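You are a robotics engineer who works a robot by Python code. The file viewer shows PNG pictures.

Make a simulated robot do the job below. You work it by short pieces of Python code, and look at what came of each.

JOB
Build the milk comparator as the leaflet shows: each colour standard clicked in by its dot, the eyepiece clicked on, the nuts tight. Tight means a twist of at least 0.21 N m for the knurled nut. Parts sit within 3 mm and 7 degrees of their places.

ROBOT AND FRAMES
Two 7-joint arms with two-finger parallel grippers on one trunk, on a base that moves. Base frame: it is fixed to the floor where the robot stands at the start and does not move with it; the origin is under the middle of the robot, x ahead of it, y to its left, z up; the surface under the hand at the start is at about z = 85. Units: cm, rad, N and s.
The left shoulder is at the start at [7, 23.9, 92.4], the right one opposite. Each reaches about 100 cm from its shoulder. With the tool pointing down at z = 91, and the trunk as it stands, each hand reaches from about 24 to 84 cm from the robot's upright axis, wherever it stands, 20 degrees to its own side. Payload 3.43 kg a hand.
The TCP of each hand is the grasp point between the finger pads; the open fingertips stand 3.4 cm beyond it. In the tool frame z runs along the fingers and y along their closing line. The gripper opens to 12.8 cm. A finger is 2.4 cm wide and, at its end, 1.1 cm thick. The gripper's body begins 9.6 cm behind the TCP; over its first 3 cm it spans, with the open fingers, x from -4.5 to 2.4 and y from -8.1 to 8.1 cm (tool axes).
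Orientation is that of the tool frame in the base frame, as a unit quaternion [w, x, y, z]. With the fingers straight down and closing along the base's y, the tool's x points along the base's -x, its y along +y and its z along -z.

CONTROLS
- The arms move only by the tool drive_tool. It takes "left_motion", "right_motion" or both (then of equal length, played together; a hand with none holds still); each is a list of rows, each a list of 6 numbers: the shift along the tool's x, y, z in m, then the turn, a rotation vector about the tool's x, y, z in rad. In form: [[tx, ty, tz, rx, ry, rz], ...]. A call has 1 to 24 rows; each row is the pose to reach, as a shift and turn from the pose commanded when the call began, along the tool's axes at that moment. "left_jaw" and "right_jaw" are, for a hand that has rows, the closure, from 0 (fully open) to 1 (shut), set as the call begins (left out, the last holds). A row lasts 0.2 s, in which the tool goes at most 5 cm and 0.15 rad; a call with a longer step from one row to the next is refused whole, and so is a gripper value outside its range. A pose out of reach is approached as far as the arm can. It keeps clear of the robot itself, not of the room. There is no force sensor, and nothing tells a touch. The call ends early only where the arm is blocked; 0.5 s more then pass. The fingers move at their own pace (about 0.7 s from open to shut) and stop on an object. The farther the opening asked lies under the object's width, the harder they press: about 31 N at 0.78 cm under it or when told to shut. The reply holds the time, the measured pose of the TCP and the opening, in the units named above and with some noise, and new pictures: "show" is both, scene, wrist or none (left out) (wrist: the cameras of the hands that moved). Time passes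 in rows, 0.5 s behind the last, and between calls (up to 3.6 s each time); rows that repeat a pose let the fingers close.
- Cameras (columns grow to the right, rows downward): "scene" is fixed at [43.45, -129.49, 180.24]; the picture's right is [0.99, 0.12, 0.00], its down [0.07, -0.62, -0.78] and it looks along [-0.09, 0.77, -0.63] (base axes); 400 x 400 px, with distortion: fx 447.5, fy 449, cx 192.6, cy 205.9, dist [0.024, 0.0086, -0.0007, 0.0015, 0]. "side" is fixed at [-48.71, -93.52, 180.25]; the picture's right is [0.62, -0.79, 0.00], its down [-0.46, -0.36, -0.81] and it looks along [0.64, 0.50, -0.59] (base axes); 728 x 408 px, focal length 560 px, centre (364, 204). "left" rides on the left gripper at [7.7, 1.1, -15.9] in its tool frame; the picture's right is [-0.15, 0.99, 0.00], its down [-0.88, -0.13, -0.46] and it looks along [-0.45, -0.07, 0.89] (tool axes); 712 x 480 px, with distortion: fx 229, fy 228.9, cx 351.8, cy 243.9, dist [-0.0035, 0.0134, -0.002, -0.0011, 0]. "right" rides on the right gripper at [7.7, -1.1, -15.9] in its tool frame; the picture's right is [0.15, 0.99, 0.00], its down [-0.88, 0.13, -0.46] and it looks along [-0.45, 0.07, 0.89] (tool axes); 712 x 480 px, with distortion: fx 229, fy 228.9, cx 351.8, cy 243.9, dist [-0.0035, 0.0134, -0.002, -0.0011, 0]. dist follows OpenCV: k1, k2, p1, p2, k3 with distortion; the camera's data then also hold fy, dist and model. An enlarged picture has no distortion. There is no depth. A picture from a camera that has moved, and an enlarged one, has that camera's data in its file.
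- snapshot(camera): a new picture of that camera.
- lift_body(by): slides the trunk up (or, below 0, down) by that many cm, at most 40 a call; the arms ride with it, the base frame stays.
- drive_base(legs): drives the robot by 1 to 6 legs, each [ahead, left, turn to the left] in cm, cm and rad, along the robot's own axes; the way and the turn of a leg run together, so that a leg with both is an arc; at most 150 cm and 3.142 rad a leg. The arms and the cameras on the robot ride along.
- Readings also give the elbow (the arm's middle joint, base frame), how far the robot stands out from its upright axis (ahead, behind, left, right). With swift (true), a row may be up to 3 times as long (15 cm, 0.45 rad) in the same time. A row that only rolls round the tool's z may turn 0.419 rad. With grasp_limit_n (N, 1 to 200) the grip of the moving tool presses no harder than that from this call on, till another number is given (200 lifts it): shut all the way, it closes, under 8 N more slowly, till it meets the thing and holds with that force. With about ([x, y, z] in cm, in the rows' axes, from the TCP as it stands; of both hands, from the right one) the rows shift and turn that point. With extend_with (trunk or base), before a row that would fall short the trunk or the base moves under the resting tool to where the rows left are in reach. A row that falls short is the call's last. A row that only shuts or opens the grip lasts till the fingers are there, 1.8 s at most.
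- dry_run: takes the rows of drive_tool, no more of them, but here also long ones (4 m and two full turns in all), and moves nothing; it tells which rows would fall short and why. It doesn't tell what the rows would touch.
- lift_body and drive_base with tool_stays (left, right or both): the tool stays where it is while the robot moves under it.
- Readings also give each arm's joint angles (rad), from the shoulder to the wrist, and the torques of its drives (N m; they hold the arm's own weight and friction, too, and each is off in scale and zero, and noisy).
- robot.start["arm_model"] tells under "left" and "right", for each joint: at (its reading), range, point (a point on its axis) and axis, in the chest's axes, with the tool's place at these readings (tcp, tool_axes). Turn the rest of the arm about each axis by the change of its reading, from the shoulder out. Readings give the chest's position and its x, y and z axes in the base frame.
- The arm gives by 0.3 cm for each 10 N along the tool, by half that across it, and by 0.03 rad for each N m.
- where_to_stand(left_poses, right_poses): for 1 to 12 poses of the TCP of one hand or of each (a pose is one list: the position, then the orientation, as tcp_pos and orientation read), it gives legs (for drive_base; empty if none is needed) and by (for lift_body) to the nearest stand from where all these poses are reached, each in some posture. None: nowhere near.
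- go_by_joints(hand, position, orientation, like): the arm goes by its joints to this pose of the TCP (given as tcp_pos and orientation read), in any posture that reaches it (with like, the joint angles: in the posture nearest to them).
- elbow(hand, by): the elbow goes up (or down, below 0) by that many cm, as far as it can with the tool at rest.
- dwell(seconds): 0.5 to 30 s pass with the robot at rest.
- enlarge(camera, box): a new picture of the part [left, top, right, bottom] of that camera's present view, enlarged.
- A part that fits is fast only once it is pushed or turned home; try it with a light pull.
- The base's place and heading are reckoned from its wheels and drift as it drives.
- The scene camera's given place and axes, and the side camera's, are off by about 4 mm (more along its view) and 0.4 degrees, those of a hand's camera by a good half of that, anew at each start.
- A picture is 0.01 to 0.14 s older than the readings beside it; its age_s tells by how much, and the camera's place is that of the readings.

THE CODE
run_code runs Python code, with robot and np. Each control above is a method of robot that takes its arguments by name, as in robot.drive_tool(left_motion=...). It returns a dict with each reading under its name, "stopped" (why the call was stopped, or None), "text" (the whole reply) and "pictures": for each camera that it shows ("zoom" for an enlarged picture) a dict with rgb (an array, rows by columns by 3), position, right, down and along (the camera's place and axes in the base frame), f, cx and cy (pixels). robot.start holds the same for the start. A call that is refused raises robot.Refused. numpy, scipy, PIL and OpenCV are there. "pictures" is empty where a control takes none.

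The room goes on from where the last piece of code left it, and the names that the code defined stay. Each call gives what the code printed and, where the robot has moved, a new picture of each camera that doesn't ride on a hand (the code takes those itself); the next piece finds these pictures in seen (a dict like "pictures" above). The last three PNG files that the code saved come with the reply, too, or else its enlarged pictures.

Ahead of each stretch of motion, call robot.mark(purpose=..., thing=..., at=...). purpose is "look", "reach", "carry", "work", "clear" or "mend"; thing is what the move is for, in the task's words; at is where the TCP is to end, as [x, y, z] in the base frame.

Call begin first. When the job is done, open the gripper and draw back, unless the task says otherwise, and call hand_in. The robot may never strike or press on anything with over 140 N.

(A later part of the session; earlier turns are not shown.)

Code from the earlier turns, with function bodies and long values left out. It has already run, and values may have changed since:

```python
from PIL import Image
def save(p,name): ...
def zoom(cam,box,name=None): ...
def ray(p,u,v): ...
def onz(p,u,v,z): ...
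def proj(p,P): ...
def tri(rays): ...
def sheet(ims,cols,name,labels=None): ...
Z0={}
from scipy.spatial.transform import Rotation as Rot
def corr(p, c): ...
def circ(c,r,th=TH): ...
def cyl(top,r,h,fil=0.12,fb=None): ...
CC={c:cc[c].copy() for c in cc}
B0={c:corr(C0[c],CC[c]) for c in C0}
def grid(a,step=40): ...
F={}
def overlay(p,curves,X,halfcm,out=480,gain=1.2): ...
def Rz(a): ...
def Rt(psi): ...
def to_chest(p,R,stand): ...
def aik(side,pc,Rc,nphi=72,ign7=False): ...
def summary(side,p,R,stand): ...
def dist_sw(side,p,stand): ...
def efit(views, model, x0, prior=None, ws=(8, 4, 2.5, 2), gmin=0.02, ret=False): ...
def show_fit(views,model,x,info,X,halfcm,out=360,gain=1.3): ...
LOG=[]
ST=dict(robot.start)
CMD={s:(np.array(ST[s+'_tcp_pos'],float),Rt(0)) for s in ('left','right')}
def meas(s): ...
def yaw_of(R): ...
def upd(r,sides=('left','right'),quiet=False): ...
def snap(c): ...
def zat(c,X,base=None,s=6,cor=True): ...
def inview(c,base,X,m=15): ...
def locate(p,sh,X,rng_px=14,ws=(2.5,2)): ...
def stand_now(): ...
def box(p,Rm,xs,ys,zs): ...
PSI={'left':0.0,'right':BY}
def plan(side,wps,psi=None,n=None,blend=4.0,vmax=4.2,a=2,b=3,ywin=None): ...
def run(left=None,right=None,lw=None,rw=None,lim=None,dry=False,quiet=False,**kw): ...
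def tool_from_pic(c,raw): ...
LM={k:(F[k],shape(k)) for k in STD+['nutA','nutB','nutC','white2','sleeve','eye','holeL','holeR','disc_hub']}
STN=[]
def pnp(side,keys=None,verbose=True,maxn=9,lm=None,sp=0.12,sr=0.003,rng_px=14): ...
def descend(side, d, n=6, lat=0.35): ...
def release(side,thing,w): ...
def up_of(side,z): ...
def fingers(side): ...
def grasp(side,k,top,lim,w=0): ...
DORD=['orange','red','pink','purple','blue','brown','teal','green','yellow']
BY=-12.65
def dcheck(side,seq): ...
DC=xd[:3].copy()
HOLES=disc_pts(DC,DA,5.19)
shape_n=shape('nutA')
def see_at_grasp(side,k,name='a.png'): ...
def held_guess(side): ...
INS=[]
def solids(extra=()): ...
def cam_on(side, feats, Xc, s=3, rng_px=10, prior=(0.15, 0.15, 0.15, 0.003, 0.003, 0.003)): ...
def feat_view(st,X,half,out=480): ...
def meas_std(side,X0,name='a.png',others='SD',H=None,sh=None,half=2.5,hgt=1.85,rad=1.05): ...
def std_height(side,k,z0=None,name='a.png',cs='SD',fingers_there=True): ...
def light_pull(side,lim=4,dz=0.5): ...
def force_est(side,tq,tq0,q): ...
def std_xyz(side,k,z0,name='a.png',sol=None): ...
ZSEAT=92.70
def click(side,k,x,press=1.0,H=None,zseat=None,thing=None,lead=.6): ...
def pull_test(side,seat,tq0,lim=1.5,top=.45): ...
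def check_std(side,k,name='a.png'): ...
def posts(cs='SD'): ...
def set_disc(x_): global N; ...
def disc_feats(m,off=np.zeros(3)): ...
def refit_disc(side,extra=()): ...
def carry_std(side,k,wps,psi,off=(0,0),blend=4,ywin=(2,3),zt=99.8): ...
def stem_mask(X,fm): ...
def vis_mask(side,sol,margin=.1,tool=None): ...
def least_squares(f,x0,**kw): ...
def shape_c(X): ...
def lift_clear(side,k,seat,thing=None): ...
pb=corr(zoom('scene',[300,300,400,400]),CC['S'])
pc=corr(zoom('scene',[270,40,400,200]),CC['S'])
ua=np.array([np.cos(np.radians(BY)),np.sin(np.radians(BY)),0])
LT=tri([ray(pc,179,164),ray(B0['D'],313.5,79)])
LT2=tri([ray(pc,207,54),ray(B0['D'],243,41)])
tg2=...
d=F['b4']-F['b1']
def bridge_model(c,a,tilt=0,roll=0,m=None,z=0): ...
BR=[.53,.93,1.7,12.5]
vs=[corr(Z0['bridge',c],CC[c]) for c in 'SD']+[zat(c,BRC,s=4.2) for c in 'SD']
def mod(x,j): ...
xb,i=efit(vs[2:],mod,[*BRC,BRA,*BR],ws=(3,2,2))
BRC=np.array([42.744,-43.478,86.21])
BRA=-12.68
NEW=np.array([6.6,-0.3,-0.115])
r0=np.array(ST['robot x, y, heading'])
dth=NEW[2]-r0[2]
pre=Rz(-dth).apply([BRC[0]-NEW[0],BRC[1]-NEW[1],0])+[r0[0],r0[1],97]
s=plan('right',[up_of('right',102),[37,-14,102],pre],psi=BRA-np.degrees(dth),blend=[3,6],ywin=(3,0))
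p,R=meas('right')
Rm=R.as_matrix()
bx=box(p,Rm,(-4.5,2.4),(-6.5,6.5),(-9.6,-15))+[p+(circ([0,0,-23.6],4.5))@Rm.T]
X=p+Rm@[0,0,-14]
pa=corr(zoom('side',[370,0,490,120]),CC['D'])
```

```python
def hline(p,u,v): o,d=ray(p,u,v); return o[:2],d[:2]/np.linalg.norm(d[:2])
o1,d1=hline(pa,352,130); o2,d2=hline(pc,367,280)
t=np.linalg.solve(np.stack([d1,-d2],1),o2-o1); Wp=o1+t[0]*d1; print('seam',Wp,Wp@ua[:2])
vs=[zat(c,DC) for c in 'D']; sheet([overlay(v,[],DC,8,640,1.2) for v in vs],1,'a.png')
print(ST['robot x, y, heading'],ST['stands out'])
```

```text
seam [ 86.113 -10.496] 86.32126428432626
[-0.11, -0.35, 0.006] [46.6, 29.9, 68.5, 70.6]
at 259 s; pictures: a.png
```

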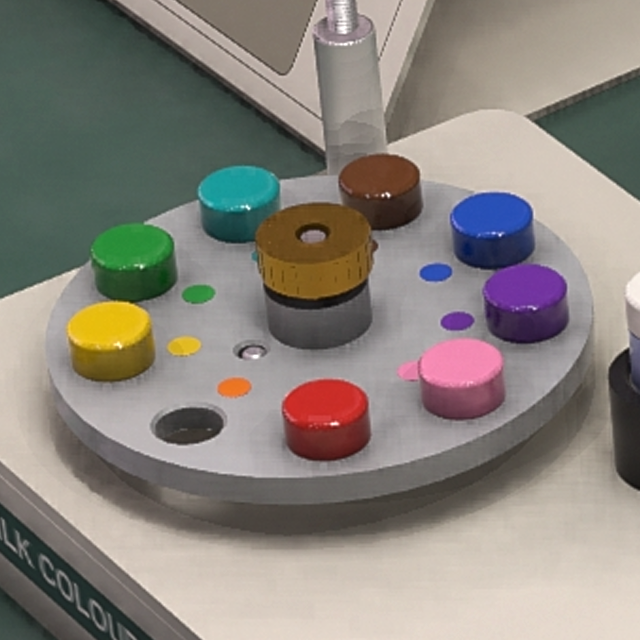

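```python
robot.mark(purpose='reach',thing='orange colour standard',at=[float(F['orange'][0]),float(F['orange'][1]),89.4])
r0=np.array(ST['robot x, y, heading']); before={s:meas(s) for s in CMD}
r=robot.drive_base(legs=[[6.8,0.3,float(dth)]]); upd(r,quiet=True); r1=np.array(ST['robot x, y, heading']); print(r0,r1,r['stopped'])
for s in CMD:
    p=Rz(r1[2]-r0[2]).apply(CMD[s][0]-[r0[0],r0[1],0])+[r1[0],r1[1],0]; PSI[s]+=np.degrees(r1[2]-r0[2]); CMD[s]=(p,Rt(PSI[s]))
    print(s,meas(s)[0],meas(s)[0]-p,yaw_of(meas(s)[1]),PSI[s])
print(ST['chest position'],ST['chest axes'],ST['left_elbow'],ST['left_joint angles'])
LM.pop('nutC',None); LM.pop('red',None)
for k in ('b2','b3'): pass
st=pnp('right',keys=['nutA','nutB','orange','eye'],sp=.5,sr=.01,rng_px=30)
st=pnp('left',keys=['dot_'+k for k in DORD],sp=.5,sr=.01,rng_px=30)
save(snap('L'),'a.png'); save(snap('R'),'b.png')
```

```text
[-0.11  -0.35   0.006] [ 6.89   0.06  -0.126] None
left [ 46.13  26.58 100.19] [-0.682  0.195  0.19 ] 63.34258583377135 62.436957104273134
right [ 42.66 -43.63  96.98] [ 0.103 -0.117 -0.02 ] -12.857482755208586 -13.310253574643909
[7.03, -0.13, 145.01] [[0.9926, -0.1211, -0.0016], [0.1211, 0.9926, 0.0001], [0.0015, -0.0003, 1.0]] [41.39, 57.35, 137.47] [1.276, 1.115, -1.991, 2.358, -2.18, 1.21, -0.529]
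pnp [0. 0. 0.] [0. 0. 0.] sd [0.5 0.5 0.5] {}
pnp [0. 0. 0.] [0. 0. 0.] sd [0.5 0.5 0.5] {}
at 261 s; pictures: scene, side, a.png, b.png
```

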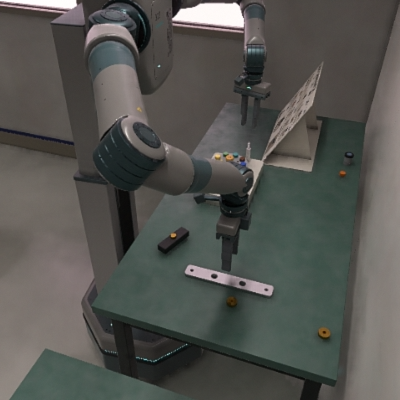

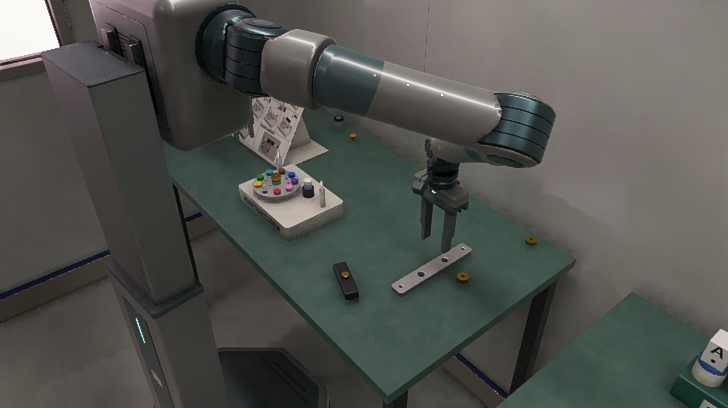

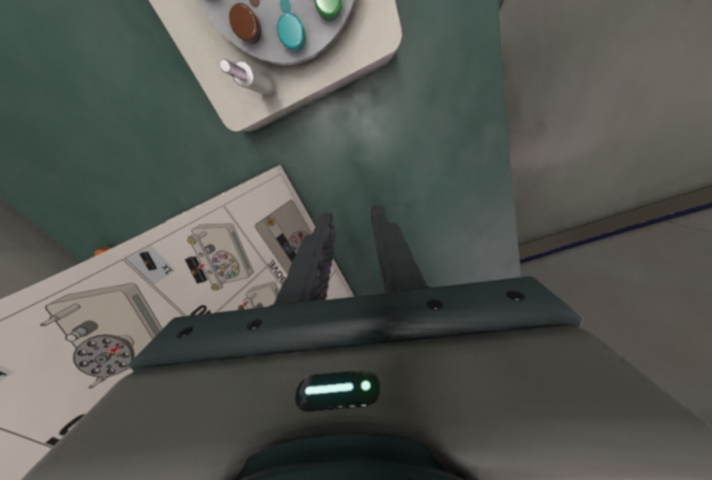

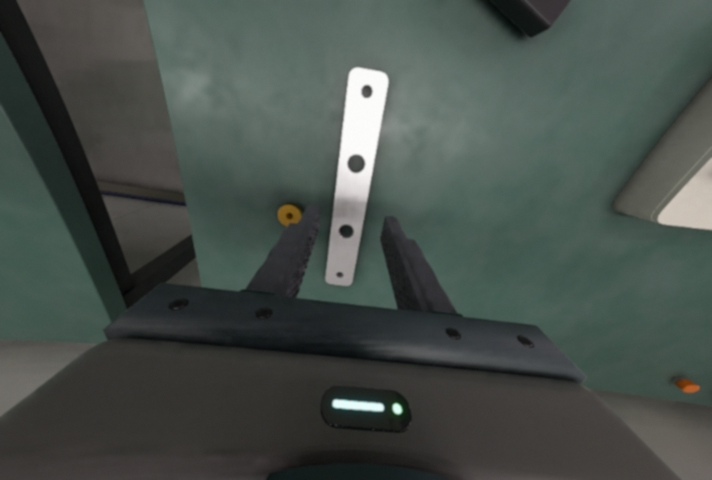

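```python
prev=LOG[-2]; c0=np.array(prev[0]['chest position']); c1=np.array(ST['chest position']); dth=np.arctan2(ST['chest axes'][0][1],ST['chest axes'][0][0])-np.arctan2(prev[0]['chest axes'][0][1],prev[0]['chest axes'][0][0]); print(dth)
for s in CMD:
    p0,R0_=prev[1][s]; p=Rz(dth).apply(p0-[c0[0],c0[1],0])+[c1[0],c1[1],0]; PSI[s]=yaw_of(R0_)+np.degrees(dth); CMD[s]=(p,Rt(PSI[s]))
    print(s,meas(s)[0],meas(s)[0]-p,yaw_of(meas(s)[1]),PSI[s])
m=vis_mask('right',[],.15); ft=bridge_model(BRC,BRA,m=m)
ft=[(a,b,c) if a=='line' else (a,(b-b.mean(0))*(1+.1/np.linalg.norm(b[0]-b.mean(0)))+b.mean(0),c) for a,b,c in ft]
st=cam_on('right',ft,BRC-[3,0,0],s=2,rng_px=16,prior=(.5,.5,.15,.003,.003,.01)); print('right: true-reading',st['cam']['position']-st['base']['position']); a=feat_view(st,BRC,13,600)
m=vis_mask('left',solids(),.15); ft=disc_feats(m)+[('circ',circ(F['postL_top'],.3),None)]
st=cam_on('left',ft,HOLES['teal'],s=3,rng_px=16,prior=(.5,.5,.15,.003,.003,.01)); print('left: true-reading',st['cam']['position']-st['base']['position']); b=feat_view(st,HOLES['teal'],8,600)
sheet([a,b],2,'a.png')
ims=[]
for s in ('right','left'):
    p,R=meas(s); X=p+R.apply([0,0,2])
    for c in 'SD': ims.append(overlay(zat(c,X),fingers(s),X,4.5,480,1.7))
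sheet(ims,2,'b.png')
```

```text
-0.12140284544301448
left [ 46.13  26.58 100.19] [0.066 0.313 0.19 ] 63.34258583377135 63.044129335236235
right [ 42.66 -43.63  96.98] [ 0.11   0.042 -0.02 ] -12.857482755208586 -12.703081343680811
cam [0.051 0.101 0.135] [ 6.547 -0.997  5.581] 243 0.54 0.7
right: true-reading [ 0.155  0.04  -0.074]
cam [ 0.268  0.106 -0.038] [-2.452 -1.548 -4.525] 319 0.38 0.82
left: true-reading [-0.175  0.218  0.081]
at 261 s; pictures: a.png, b.png
```

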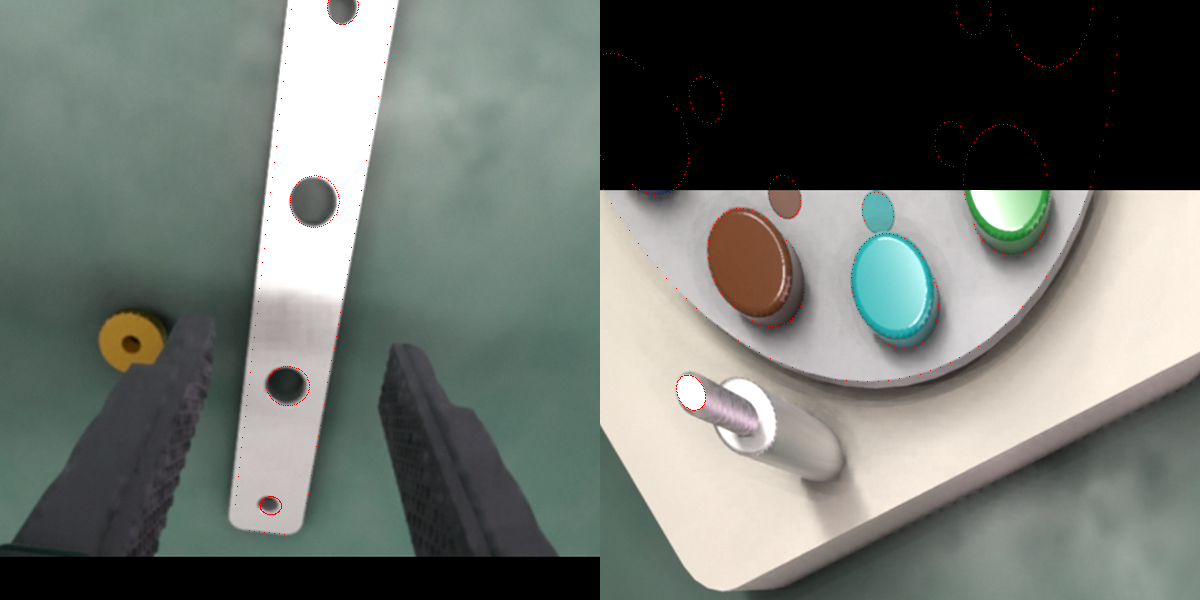

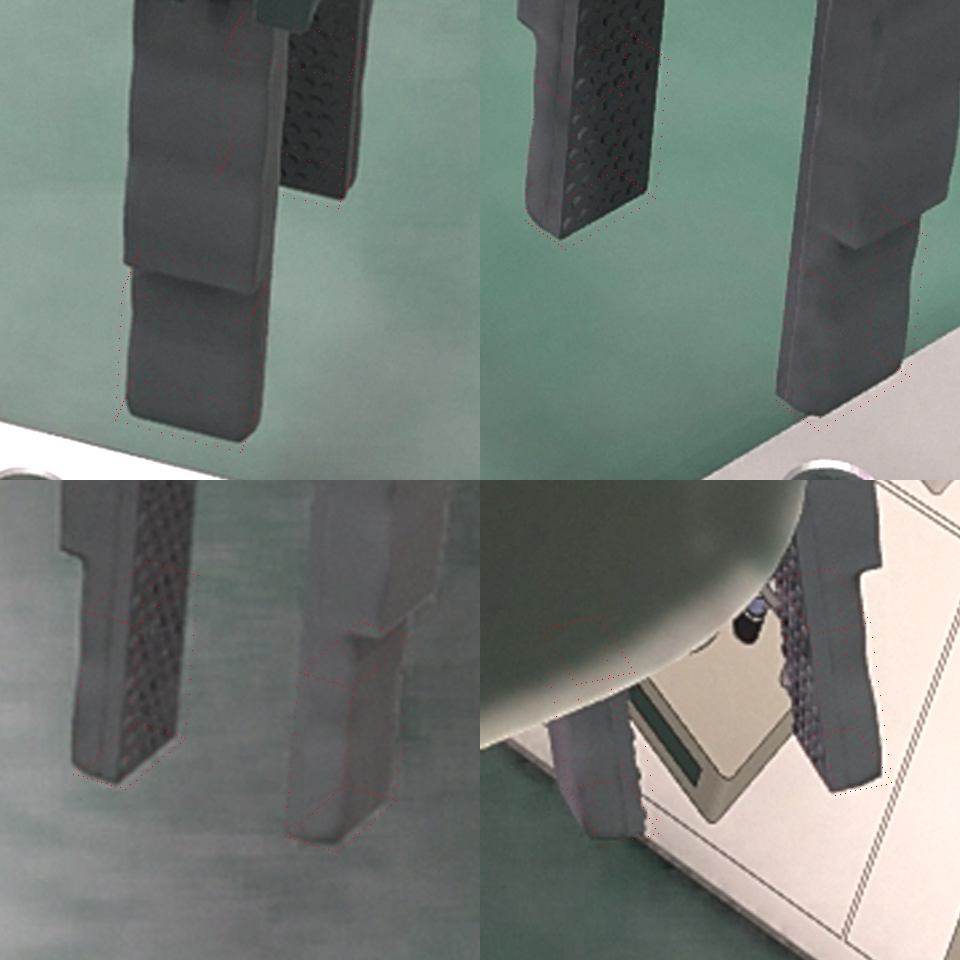

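```python
BR[2]=2.0
def leaflet_pts():
    a,b=np.array([51.9,18.4,85.3]),np.array([60.3,59.5,85.3]); c,d=np.array([66.4,15.6,111.6]),np.array([74.4,55.9,112.])
    u,v=np.meshgrid(np.linspace(0,1,42),np.linspace(0,1,30)); u,v=u.ravel()[:,None],v.ravel()[:,None]
    return (a*(1-u)+b*u)*(1-v)+(c*(1-u)+d*u)*v
LP=leaflet_pts()
def segd(P_,a,b):
    t=np.clip((P_-a)@(b-a)/((b-a)@(b-a)),0,1); return np.linalg.norm(P_-a-t[:,None]*(b-a),axis=1)
def hand_clear(p,psi):
    R=Rt(psi); T=R.inv().apply(LP-p)
    def bx(lo,hi): return np.linalg.norm(np.maximum(0,np.maximum(np.array(lo)-T,T-np.array(hi))),axis=1).min()
    return min(bx([-1.3,-4,-9],[1.3,4,3.4]),bx([-4.5,-6.3,-14],[2.4,6.3,-8]),bx([0,-3,-19],[10.2,3,-14]),segd(LP,p+[0,0,13],p+[0,0,24]).min()-4.8)
def arm_clear(side,p,psi,el):
    pc,Rc=to_chest(p,Rt(psi),stand_now()); s=aik(side,pc,Rc,144,ign7=True); x,y,h,z=stand_now()
    q,e=min([(q,Rz(h).apply(e)+[x,y,z]) for q,e in s if q[1]<np.pi/2],key=lambda t:np.linalg.norm(t[1]-el))
    return round(segd(LP,e,p+[0,0,23.6]).min()-4.6,1),e.round(1),q.round(2)
o=F['orange']; hov=np.array([o[0]+.1,o[1]-.3,99.])
s=plan('left',[[52,9,104],[66,2,104],[79,9.5,102],hov],psi=35,blend=[6,6,3],b=4); dcheck('left',s)
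print('hand clearance',np.round([hand_clear(p,ps) for p,ps in s],1))
r=run(left=s,dry=True)
if 'every row' in r['text']:
    run(left=s)
    for z in (99,94,89.4): print(z,arm_clear('left',np.array([hov[0],hov[1],z]),PSI['left'],np.array(ST['left_elbow'])-[0,0,(99-z)*.55]),round(hand_clear(np.array([hov[0],hov[1],z]),PSI['left']),1))
    pic=zat('L',o); X,i=locate(pic,'orange',o,25,ws=(4,3,2)); print('orange seen at',X-o,i['med'],i['inl']); save(snap('L'),'a.png')
```

```text
left rows 16 shoulder-wrist 36.6 69.3
hand clearance [7.8 6.9 5.6 5.9 7.5 8.2 8.1 7.1 5.1 4.  5.2 6.  7.1 8.2 8.4 7.9]
16 every row is in reach
t=264.5 left tcp [81.64 13.48 99.01] err [0.122 0.416 0.01 ] yaw 35.0 rerr [0.001 0.003 0.   ] w 3.38 q [ 1.34  0.45 -1.77  1.1  -1.63  1.21 -1.73] tq [32.44, -0.22, 8.75, 0.12, 0.13, -0.18, -0.09] el [57.1, 34.08, 135.05] chest [7.36, -0.24, 144.79]
99 (np.float64(11.5), array([ 57.3,  33.5, 134.5]), array([ 1.33,  0.45, -1.75,  1.09,  1.5 , -1.22,  1.41])) 7.9
94 (np.float64(7.8), array([ 57. ,  31.5, 132. ]), array([ 1.27,  0.4 , -1.8 ,  0.98,  1.52, -1.13,  1.36])) 7.8
89.4 (np.float64(4.2), array([ 56.4,  29.2, 129. ]), array([ 1.2 ,  0.34, -1.79,  0.84,  1.52, -1.08,  1.29])) 8.4
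orange seen at [ 0.159 -0.131  0.   ] 0.86 0.56
at 264 s; pictures: scene, side, a.png
```

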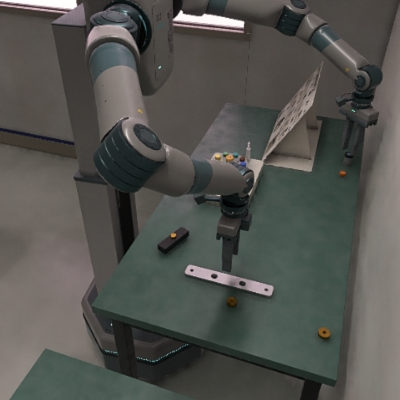

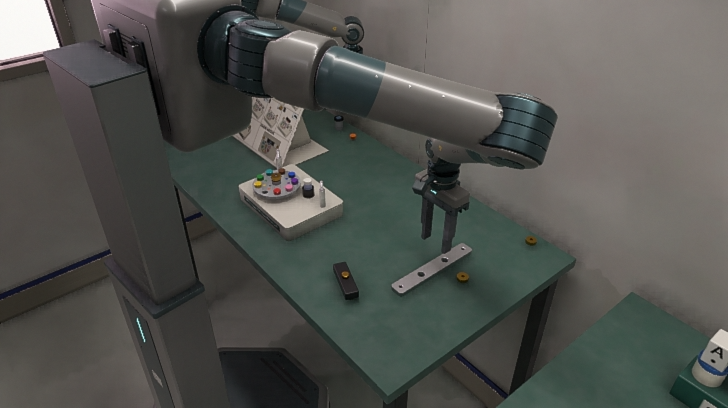

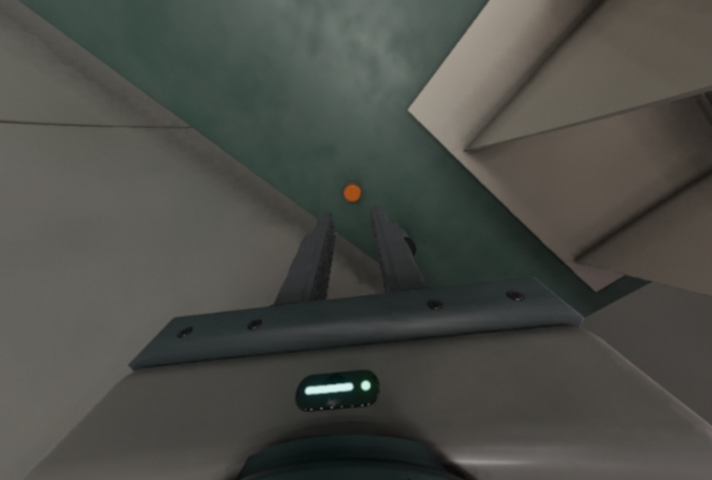

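```python
p0=CMD['left'][0]; pc_,_=tool_from_pic('L',snap('L')); print(pc_,meas('left')[0])
run(left=descend('left',[-.05,-.2,89.38-p0[2]],n=6))
see_at_grasp('left','orange'); print(arm_clear('left',CMD['left'][0],PSI['left'],np.array(ST['left_elbow'])))
```

```text
[81.775 13.4   98.95 ] [81.64 13.48 99.01]
t=266.0 left tcp [81.67 13.15 89.43] err [0.202 0.286 0.05 ] yaw 35.0 rerr [0.001 0.003 0.   ] w 3.38 q [ 1.19  0.35 -1.77  0.85 -1.64  1.09 -1.85] tq [32.32, 0.65, 6.71, -0.36, 0.16, -0.11, -0.21] el [56.03, 29.42, 129.04] chest [7.36, -0.26, 144.79]
orange [-0.04  -0.308  0.   ] 0.38 0.74 in tool [0.29  0.084 2.591]
(np.float64(4.2), array([ 56.4,  29.1, 128.9]), array([ 1.2 ,  0.34, -1.79,  0.84,  1.52, -1.08,  1.29]))
at 266 s; pictures: scene, side, a.png
```

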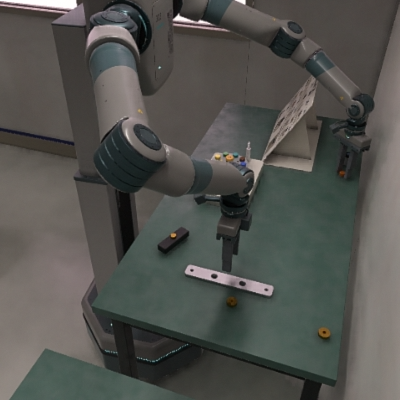

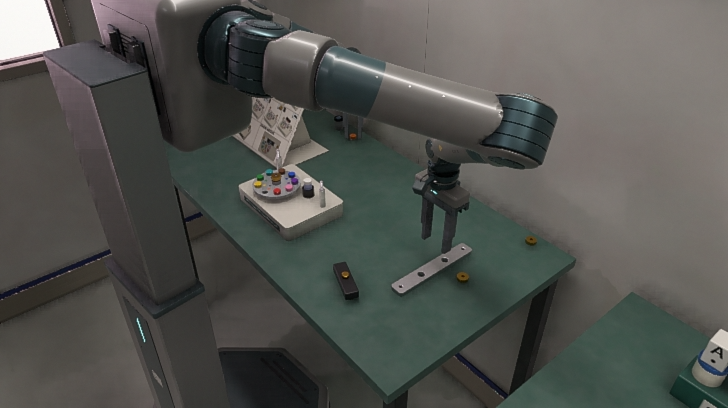

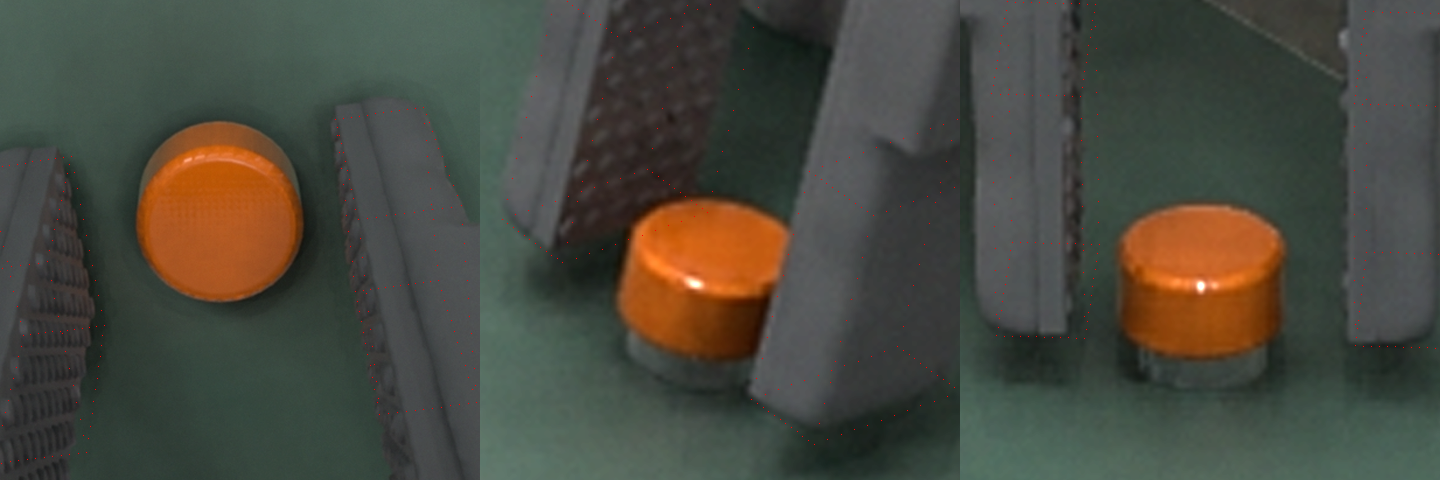

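```python
H=HOLES['orange']; wps=[up_of('left',100),[78,7.5,102],[66,1.5,102.5],[48,3,101]]; bl=[3,3,6,6]
s=plan('left',wps+[[H[0]+.15,H[1]-.3,99.7],[H[0]+.15,H[1]-.3,97]],psi=97.4,blend=bl+[2],b=4,ywin=(2,3)); dcheck('left',s)
print('hand clearance',np.round([hand_clear(p,ps) for p,ps in s],1)); r=run(left=s,dry=True)
if 'every row' in r['text']:
    LM.pop('orange',None); grasp('left','orange',86.82,200)
    robot.mark(purpose='carry',thing='orange colour standard',at=[H[0],H[1],95.3]); run(left=s)
    X0=held_guess('left')+[0,.1,0]; refit_disc('left',[(X0[:2],1.15,X0[2]-1.85,X0[2])]); H=HOLES['orange']
    x,st=meas_std('left',X0,H=H); print('hole',H,'shift',H[:2]-x[:2])
```

```text
left rows 19 shoulder-wrist 32.9 72.0
hand clearance [ 8.1  7.9  8.3  8.1  7.3  6.3  4.7  6.1  8.6 10.2 10.9 11.4 12.7 14.8 16.5 18.1 19.1 18.8 18.5]
19 every row is in reach
t=266.6 left tcp [81.69 13.14 89.4 ] err [0.222 0.276 0.02 ] yaw 35.0 rerr [0.003 0.003 0.   ] w 1.96 q [ 1.19  0.34 -1.77  0.85 -1.64  1.09 -1.85] tq [32.45, -0.03, 7.28, 0.02, 0.12, -0.09, -0.21] el [55.94, 29.44, 128.99] chest [7.36, -0.26, 144.79]
grip orange top at tool z 2.51 [89.43 89.27 89.4  89.24] w 1.96
t=270.8 left tcp [35.03  6.6  97.19] err [0.171 0.143 0.19 ] yaw 97.5 rerr [0.002 0.009 0.002] w 1.96 q [ 1.03  0.48 -1.96  2.42 -2.35  1.55  0.73] tq [17.93, 0.22, 5.73, 4.9, 0.05, -0.11, -0.28] el [51.62, 35.75, 123.39] chest [7.28, -0.32, 144.81]
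disc 2 [ 39.845   7.418 187.617] [-0.01  -0.007  0.214] 838 0.21 0.92
cam [0.052 0.095 0.155] [-1.028  2.496 -0.992] 654 0.42 0.87
hand view [34.972  6.55  94.632] 46 0.56 0.65
   S [ 0.037  0.001 -0.004] 37 0.35 0.81 False
   D [ 0.011 -0.027 -0.011] 32 0.13 0.97 True
all views [34.973  6.545 94.631] 0.41 0.83
hole [34.701  6.73  91.63 ] shift [-0.273  0.185]
at 271 s; pictures: scene, side, a.png
```

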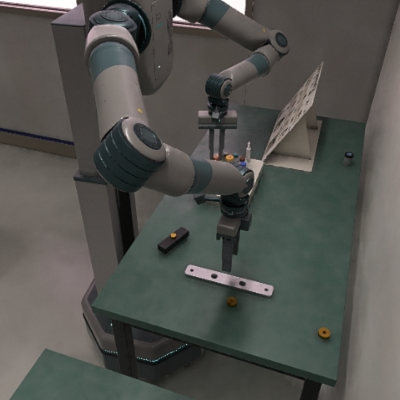

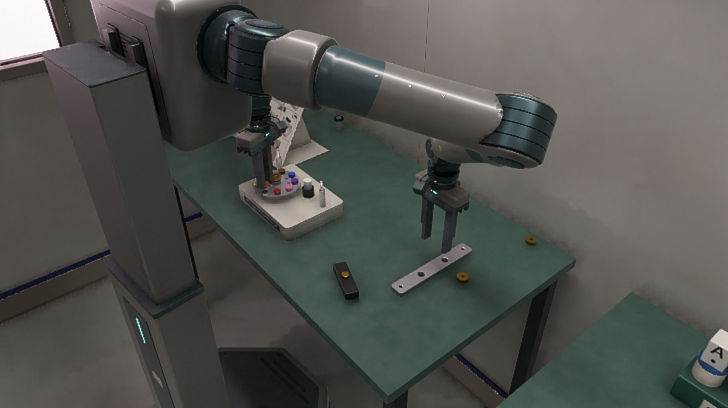

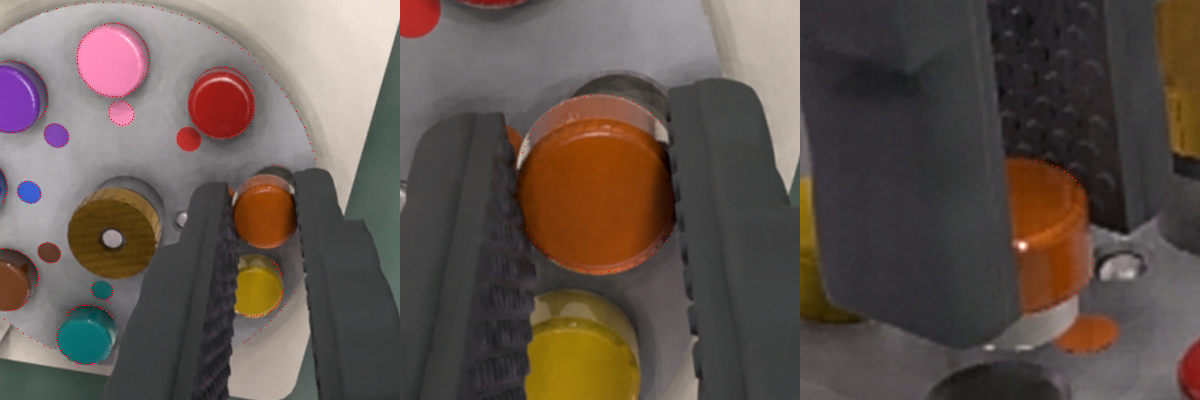

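```python
seat,tq0=click('left','orange',x+[.01,0,0],press=1.0); pull_test('left',seat,tq0,lim=1.0,top=.35); refit_disc('left',[(HOLES['orange'][:2],1.15,91.6,93)]); check_std('left','orange')
```

```text
t=272.5 left tcp [34.76  6.69 95.16] err [0.184 0.049 1.091] yaw 97.5 rerr [-0.     0.003  0.002] w 1.93 q [ 1.    0.49 -1.98  2.38 -2.4   1.53  0.7 ] tq [12.78, 1.89, 2.06, -1.0, -0.17, -0.17, -0.3] el [50.85, 36.4, 122.56] chest [7.07, -0.29, 145.01]
  push [-0.7  0.7 23.1]
t=275.4 left tcp [34.78  6.7  95.48] err [0.204 0.059 0.061] yaw 97.5 rerr [ 0.002 -0.001  0.001] w 2.09 q [ 1.01  0.48 -1.98  2.4  -2.4   1.53  0.72] tq [19.4, -0.4, 7.12, 6.53, 0.38, -0.17, -0.28] el [51.15, 36.22, 122.76] chest [7.23, -0.25, 144.92]
  pull [ 0.9 -0.3 -7.2]
disc 2 [ 39.856   7.423 187.372] [ 0.012  0.005 -0.245] 808 0.27 0.91
cam [ 0.098 -0.015  0.046] [-4.422 -1.249 -4.044] 653 0.4 0.88
  rise above seat {'H': (0.12, 60, 0.7), 'S': (0.05, 24, 0.96), 'D': (0.07, 32, 1.0)}
at 275 s; pictures: scene, side, a.png
```

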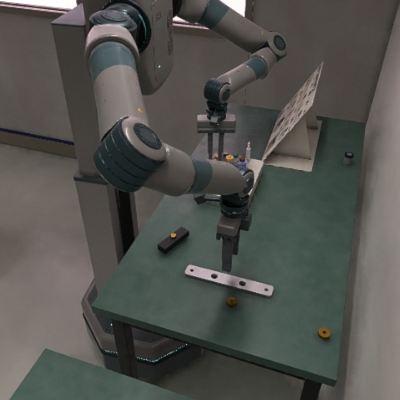

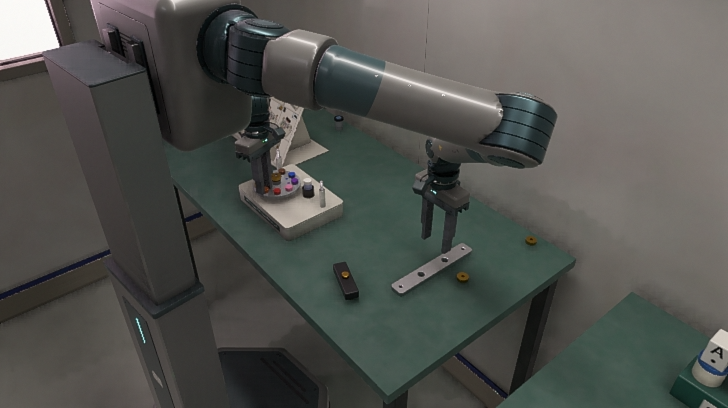

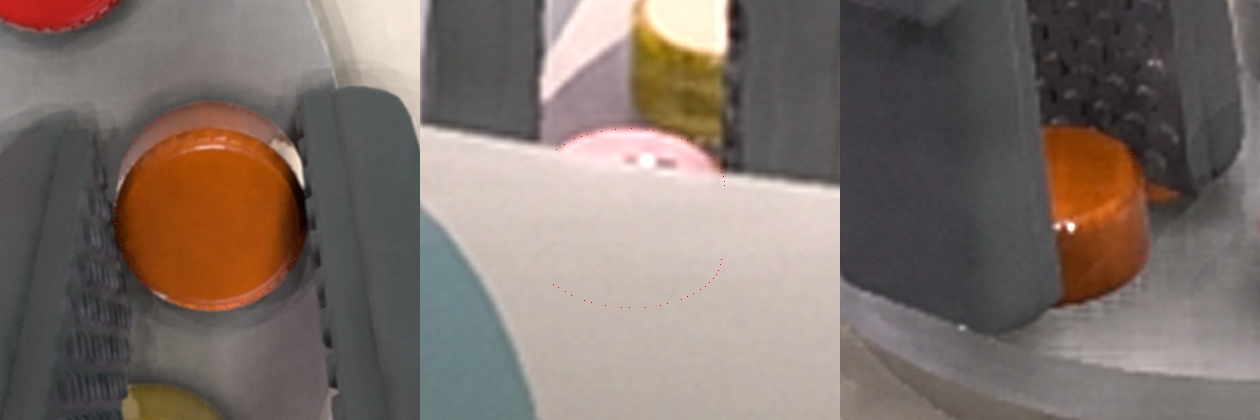

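```python
INS.append('orange'); release('left','orange colour standard',3.4)
e=F['eye']; hov=np.array([e[0]-.1,e[1]-.4,101.])
s=plan('left',[up_of('left',99.6),[48,3,101],[66,1,103],[79.5,7.5,103],hov],psi=35,blend=[2,6,6,5],b=4,ywin=(3,0)); dcheck('left',s)
print('hand clearance',np.round([hand_clear(p,ps) for p,ps in s],1),'wall',round(86.3-max(p@ua for p,ps in s),1)); r=run(left=s,dry=True)
if 'every row' in r['text']:
    robot.mark(purpose='reach',thing='eyepiece',at=[float(e[0]),float(e[1]),91.7]); run(left=s)
    print(arm_clear('left',np.array([hov[0],hov[1],91.7]),PSI['left'],np.array(ST['left_elbow'])-[0,0,5]))
    refit_disc('left'); vs=[zat(c,DC) for c in 'SD']; fm=vis_mask('left',solids(),0)
    for k in DORD:
        Hk=HOLES[k]; x_,i=efit(vs[1:],lambda x,j:[('sil',cyl([Hk[0],Hk[1],x[0]],1.02,1.085,.12,.06),fm)],[ZSEAT],ws=(2.5,2)); print(k,round(x_[0]-ZSEAT,3),i['inl'],end='; ')
    sheet([overlay(v,[],DC,8,640,1.2) for v in vs],2,'a.png')
```

```text
left rows 19 shoulder-wrist 33.1 70.6
hand clearance [18.6 19.  17.1 15.4 13.2 11.4 10.5 10.5  9.9  7.9  5.6  5.8  7.7  8.   8.7  8.9  8.4  8.1  8. ] wall 8.7
19 every row is in reach
t=280.4 left tcp [ 84.55  22.13 101.  ] err [0.139 0.308 0.   ] yaw 35.3 rerr [-0.002  0.006  0.005] w 3.37 q [ 1.34  0.54 -1.72  1.   -1.59  1.24 -1.94] tq [31.94, 0.48, 8.4, -0.52, 0.15, -0.06, -0.26] el [55.94, 37.54, 136.12] chest [7.44, -0.3, 145.18]
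(np.float64(5.9), array([ 56. ,  32.8, 130. ]), array([ 1.2 ,  0.43, -1.71,  0.75,  1.55, -1.12,  1.08]))
disc 2 [ 39.837   7.422 187.413] [-0.02  -0.001  0.041] 1226 0.19 0.94
orange 0.004 1.0; red 0.005 1.0; pink 0.001 0.92; purple 0.011 0.99; blue 0.012 1.0; brown 0.016 1.0; teal 0.034 1.0; green 0.018 0.97; yellow 0.006 0.96;
at 280 s; pictures: scene, side, a.png
```

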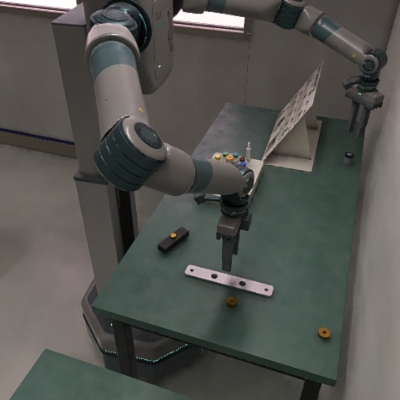

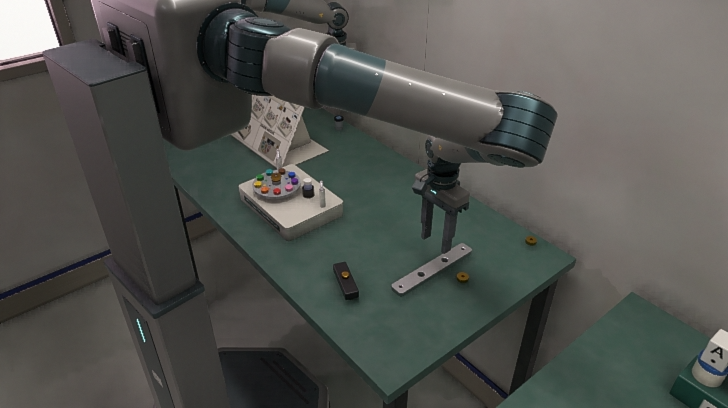

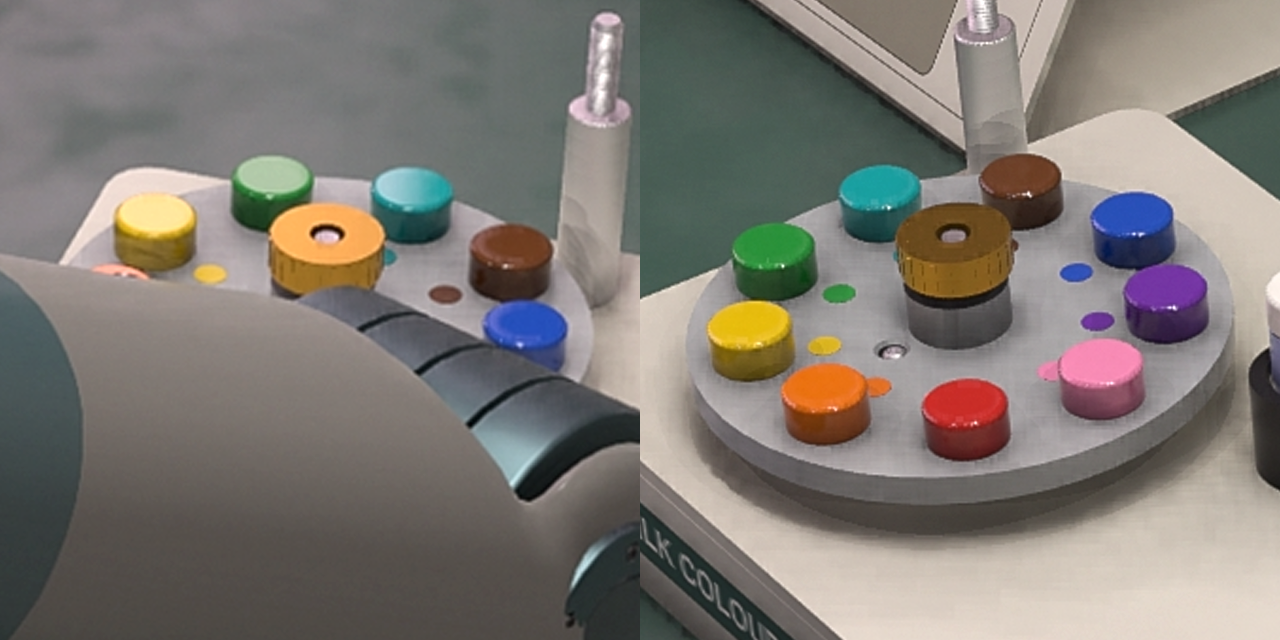

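```python
import inspect
names=['meas','Rt','plan','run','hold','up_of','descend','dcheck','release','grasp','held_guess','tool_of','stroke_seq','screw','rewind','click','pull_test','force_est','hand_clear','arm_clear','dist_sw','summary','stand_now','snap','zat','zst','overlay','sheet','save','look3','fingers','circ','cyl','efit','show_fit','locate','side_fit','coarse','shape_n','nut_fit','nut_in_hand','cam_on','disc_feats','vis_mask','solids','refit_disc','pnp','see_at_grasp','see_held','posts','knurl','tool_from_pic','tri','ray','onz','proj','bridge_model','true_tool']
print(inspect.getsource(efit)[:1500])
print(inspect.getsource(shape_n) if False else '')
S=snap('S'); D=snap('D'); Rr=snap('R')
A=np.zeros((408+480,1128,3),'uint8'); A[:400,:400]=S['rgb']; A[:408,400:1128]=D['rgb']; A[408:,:712]=Rr['rgb']
Image.fromarray(A).save('a.png')
print({k:ST[k] for k in ST if 'joint' in k or 'elbow' in k or 'tcp' in k or 'width' in k})
```

```text
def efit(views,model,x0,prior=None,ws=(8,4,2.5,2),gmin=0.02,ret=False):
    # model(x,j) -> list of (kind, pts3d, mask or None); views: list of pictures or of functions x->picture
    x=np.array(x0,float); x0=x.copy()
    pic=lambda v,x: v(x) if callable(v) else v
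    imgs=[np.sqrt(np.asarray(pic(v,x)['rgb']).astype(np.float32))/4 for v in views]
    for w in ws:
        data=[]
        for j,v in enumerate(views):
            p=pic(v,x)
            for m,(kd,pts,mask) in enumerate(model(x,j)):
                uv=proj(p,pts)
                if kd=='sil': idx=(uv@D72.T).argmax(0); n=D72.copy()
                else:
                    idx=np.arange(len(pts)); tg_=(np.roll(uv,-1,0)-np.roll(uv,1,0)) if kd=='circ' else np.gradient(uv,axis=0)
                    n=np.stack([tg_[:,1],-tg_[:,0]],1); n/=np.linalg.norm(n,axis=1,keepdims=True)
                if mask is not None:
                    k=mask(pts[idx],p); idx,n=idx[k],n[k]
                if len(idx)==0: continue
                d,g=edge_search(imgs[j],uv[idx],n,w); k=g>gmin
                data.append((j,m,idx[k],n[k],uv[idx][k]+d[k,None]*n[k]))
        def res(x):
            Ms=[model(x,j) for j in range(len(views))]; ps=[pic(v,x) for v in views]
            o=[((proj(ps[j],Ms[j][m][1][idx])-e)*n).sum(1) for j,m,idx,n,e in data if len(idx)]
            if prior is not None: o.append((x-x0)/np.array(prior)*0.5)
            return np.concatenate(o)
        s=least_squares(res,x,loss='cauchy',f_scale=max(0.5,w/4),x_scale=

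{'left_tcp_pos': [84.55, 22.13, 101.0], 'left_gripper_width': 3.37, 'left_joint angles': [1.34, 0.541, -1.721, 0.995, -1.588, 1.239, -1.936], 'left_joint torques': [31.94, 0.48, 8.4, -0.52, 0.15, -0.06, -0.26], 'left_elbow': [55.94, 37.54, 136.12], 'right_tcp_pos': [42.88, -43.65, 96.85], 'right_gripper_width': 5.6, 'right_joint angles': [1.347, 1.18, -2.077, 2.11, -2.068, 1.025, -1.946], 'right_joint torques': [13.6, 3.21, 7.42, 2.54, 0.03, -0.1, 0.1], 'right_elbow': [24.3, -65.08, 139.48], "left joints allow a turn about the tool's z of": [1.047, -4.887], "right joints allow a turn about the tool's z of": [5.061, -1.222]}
at 280 s; pictures: a.png
```

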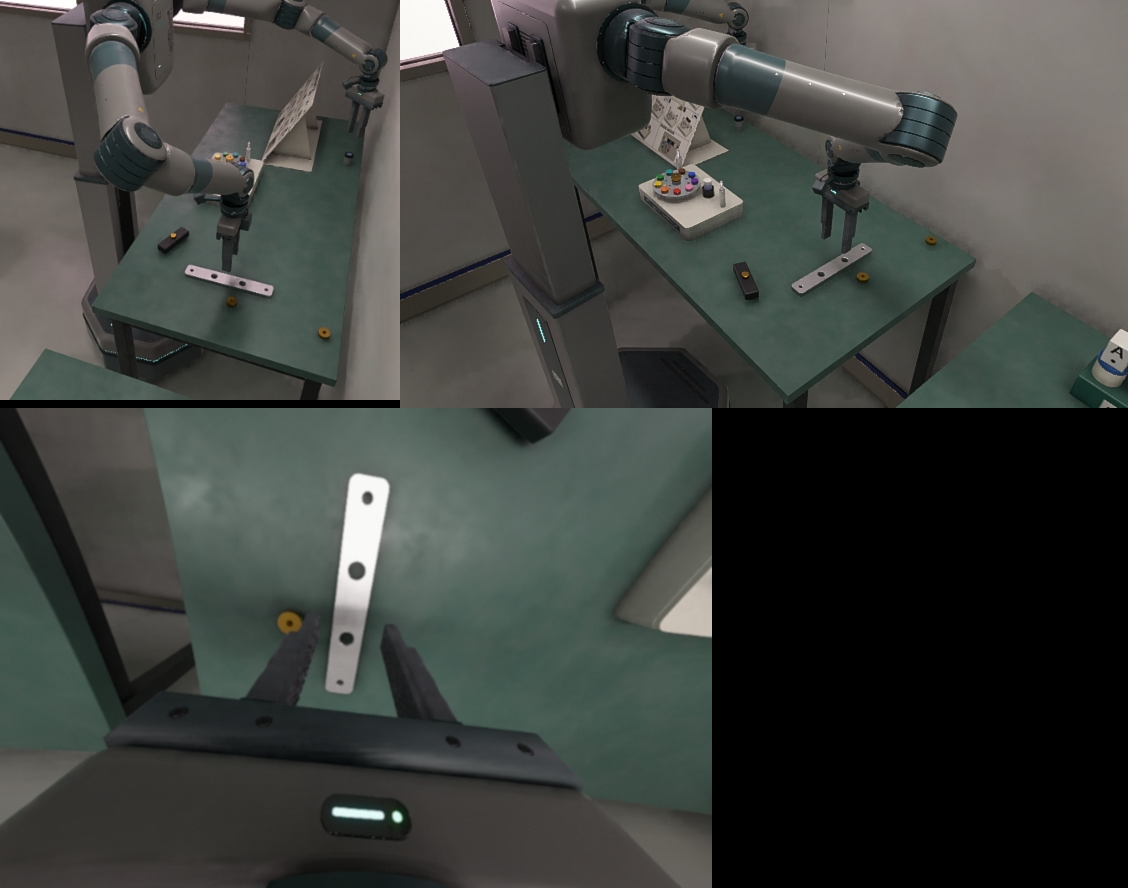

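```python
ps=[]
for i in range(8):
    r=robot.snapshot(camera='right'); ps.append(tool_from_pic('R',r['pictures']['right'])[0])
print(np.round(ps,2), np.mean(ps,0)-CMD['right'][0]); print([k for k in r])
print(STN[-1]['c'],STN[-1]['t'],STN[-1]['d'],STN[-1]['cmd'][0],STN[-1]['meas'][0])
print(BRC,BRA)
```

```text
[[ 42.89 -43.73  96.99]
 [ 42.89 -43.73  96.99]
 [ 42.89 -43.73  96.99]
 [ 42.89 -43.73  96.99]
 [ 42.89 -43.73  96.99]
 [ 42.89 -43.73  96.99]
 [ 42.89 -43.73  96.99]
 [ 42.89 -43.73  96.99]] [ 0.336 -0.061 -0.012]
['stopped', 'text', 'taken', 'pictures']
L 275.4 [ 0.098 -0.015  0.046 -0.004 -0.001 -0.004] [34.576  6.641 95.419] [34.78  6.7  95.48]
[ 42.744 -43.478  86.21 ] -12.68
at 280 s; pictures: none, as the robot has not moved
```

```python
def bridge_views(c,Cc,a,base=None,us=(-10.8,-4.1,4.1,10.8),s=6):
    base=base or corr(snap(c),CC[c]); ax=np.array([np.cos(np.radians(a)),np.sin(np.radians(a)),0])
    return [zat(c,np.array(Cc)+u*ax,base,s) for u in us if inview(c,base,np.array(Cc)+u*ax,8)]
def inpic(m0=None,b=8):
    def m(P,pic):
        uv=proj(pic,P); h,w=pic['rgb'].shape[:2]; k=(uv[:,0]>b)&(uv[:,0]<w-b)&(uv[:,1]>b)&(uv[:,1]<h-b)
        return k&m0(P,pic) if m0 else k
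    return m
raw=snap('R'); vs=bridge_views('R',BRC,BRA,us=(-9,-3,6))
mm=inpic()
mod=lambda x,j:bridge_model([x[0],x[1],x[2]],x[3],m=mm)
x,info=efit(vs,mod,[*BRC,BRA],ws=(14,9,5,3,2),prior=[2,2,.3,5]); print(x,x-[*BRC,BRA],info['n'],info['med'],info['inl'])
p,R=tool_from_pic('R',raw); print('in tool',R.inv().apply(x[:3]-p),'yaw',yaw_of(R),'d',x[:3]-p)
ims=[]
for v,u in zip(vs,(-9,-3,6)):
    X=x[:3]+u*np.array([np.cos(np.radians(BRA)),np.sin(np.radians(BRA)),0]); ims.append(overlay(v,[f[1] for f in mod(x,0)],X,4,400,1.0))
sheet(ims,3,'a.png')
```

```text
[ 42.899 -43.605  86.25  -12.964] [ 0.155 -0.127  0.04  -0.284] 289 0.67 0.64
in tool [ 0.     0.073 10.738] yaw -12.826650770168005 d [  0.013   0.128 -10.737]
at 280 s; pictures: a.png
```

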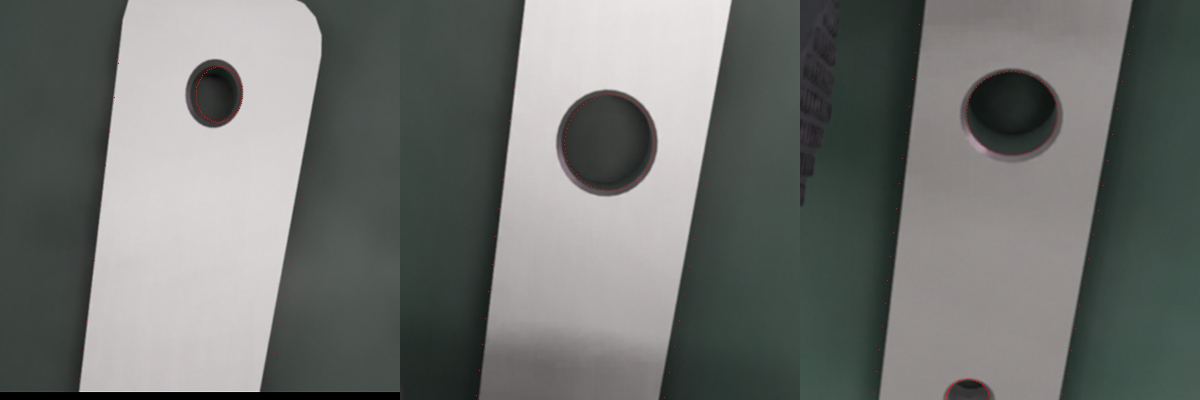

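```python
def bm(c,a,tilt=0,roll=0,m=None,sz=(.55,1.0,1.9),edges=True):
    Rr=Rz(np.radians(a))*Rot.from_rotvec([roll,tilt,0]); c=np.array(c)
    f=[('circ',c+Rr.apply(circ([u,0,0],r)),m) for u,r in ((-10.8,sz[0]),(10.8,sz[0]),(-4.1,sz[1]),(4.1,sz[1]))]
    if edges:
        for sg in (-1,1): f.append(('line',c+Rr.apply(np.stack([np.linspace(-11,11,60),np.full(60,sg*sz[2]),np.zeros(60)],1)),m))
    return f
mod=lambda x,j:bm(x[:3],x[3],x[4],0,m=mm,sz=x[5:8])
x2,info=efit(vs,mod,[x[0],x[1]-.05,x[2],x[3],0,.55,1.0,1.9],ws=(6,4,3,2),prior=[2,2,.3,5,.02,1,1,1]); print(x2,info['n'],info['med'],info['inl'])
print('in tool',R.inv().apply(x2[:3]-p),'yaw',yaw_of(R),'d',x2[:3]-p)
ims=[]
for v,u in zip(vs,(-9,-3,6)):
    X=x2[:3]+u*np.array([np.cos(np.radians(BRA)),np.sin(np.radians(BRA)),0]); ims.append(overlay(v,[f[1] for f in mod(x2,0)],X,4,400,1.0))
# fingers in the fixed cameras
Xf=p+[0,0,-2.5]
ims+=[overlay(zat(c,Xf),fingers('right'),Xf,5,400,1.7) for c in 'SD']
sheet(ims,3,'a.png')
```

```text
[ 42.9   -43.646  86.343 -12.62   -0.003   0.547   0.987   1.91 ] 418 0.07 1.0
in tool [-0.01   0.033 10.645] yaw -12.826650770168005 d [  0.014   0.087 -10.645]
at 280 s; pictures: a.png
```

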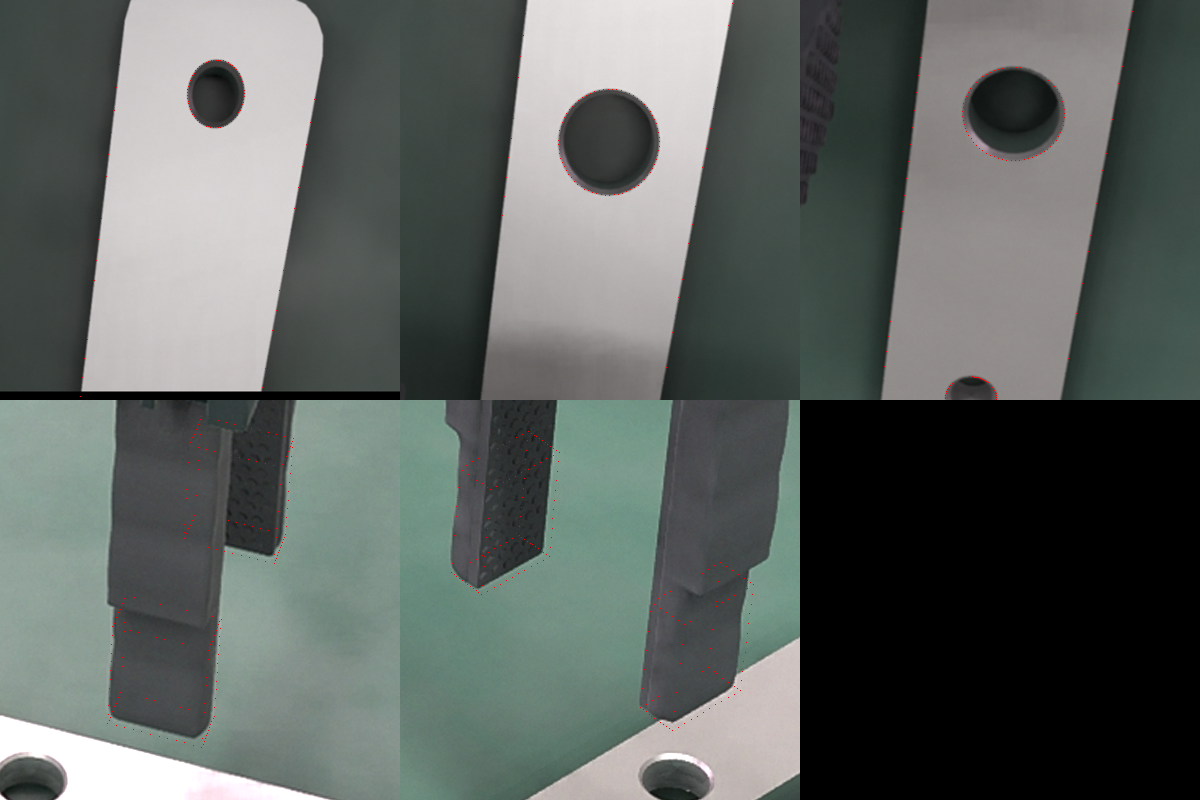

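```python
tgt=np.array([42.62,-43.62,88.68])
robot.mark(purpose='reach',thing='bridge',at=[float(v) for v in tgt])
seq=plan('right',[tgt],-12.62,a=1,b=3,vmax=2.6); dcheck('right',seq)
run(right=seq)
p,R=meas('right')
ims=[overlay(zat(c,BRC),fingers('right'),BRC+[0,0,.5],4.5,480,1.5) for c in 'RSD']; sheet(ims,3,'a.png')
```

```text
right rows 6 shoulder-wrist 44.6 49.1
t=282.0 right tcp [ 42.99 -43.54  88.6 ] err [ 0.37  0.08 -0.08] yaw -12.9 rerr [ 0.002 -0.    -0.004] w 5.6 q [ 1.18  1.08 -2.08  1.94 -2.17  0.89 -1.91] tq [14.03, 5.43, 6.83, 2.61, -0.06, -0.21, 0.07] el [26.66, -63.22, 135.05] chest [7.46, -0.3, 145.18]
at 282 s; pictures: scene, side, a.png
```

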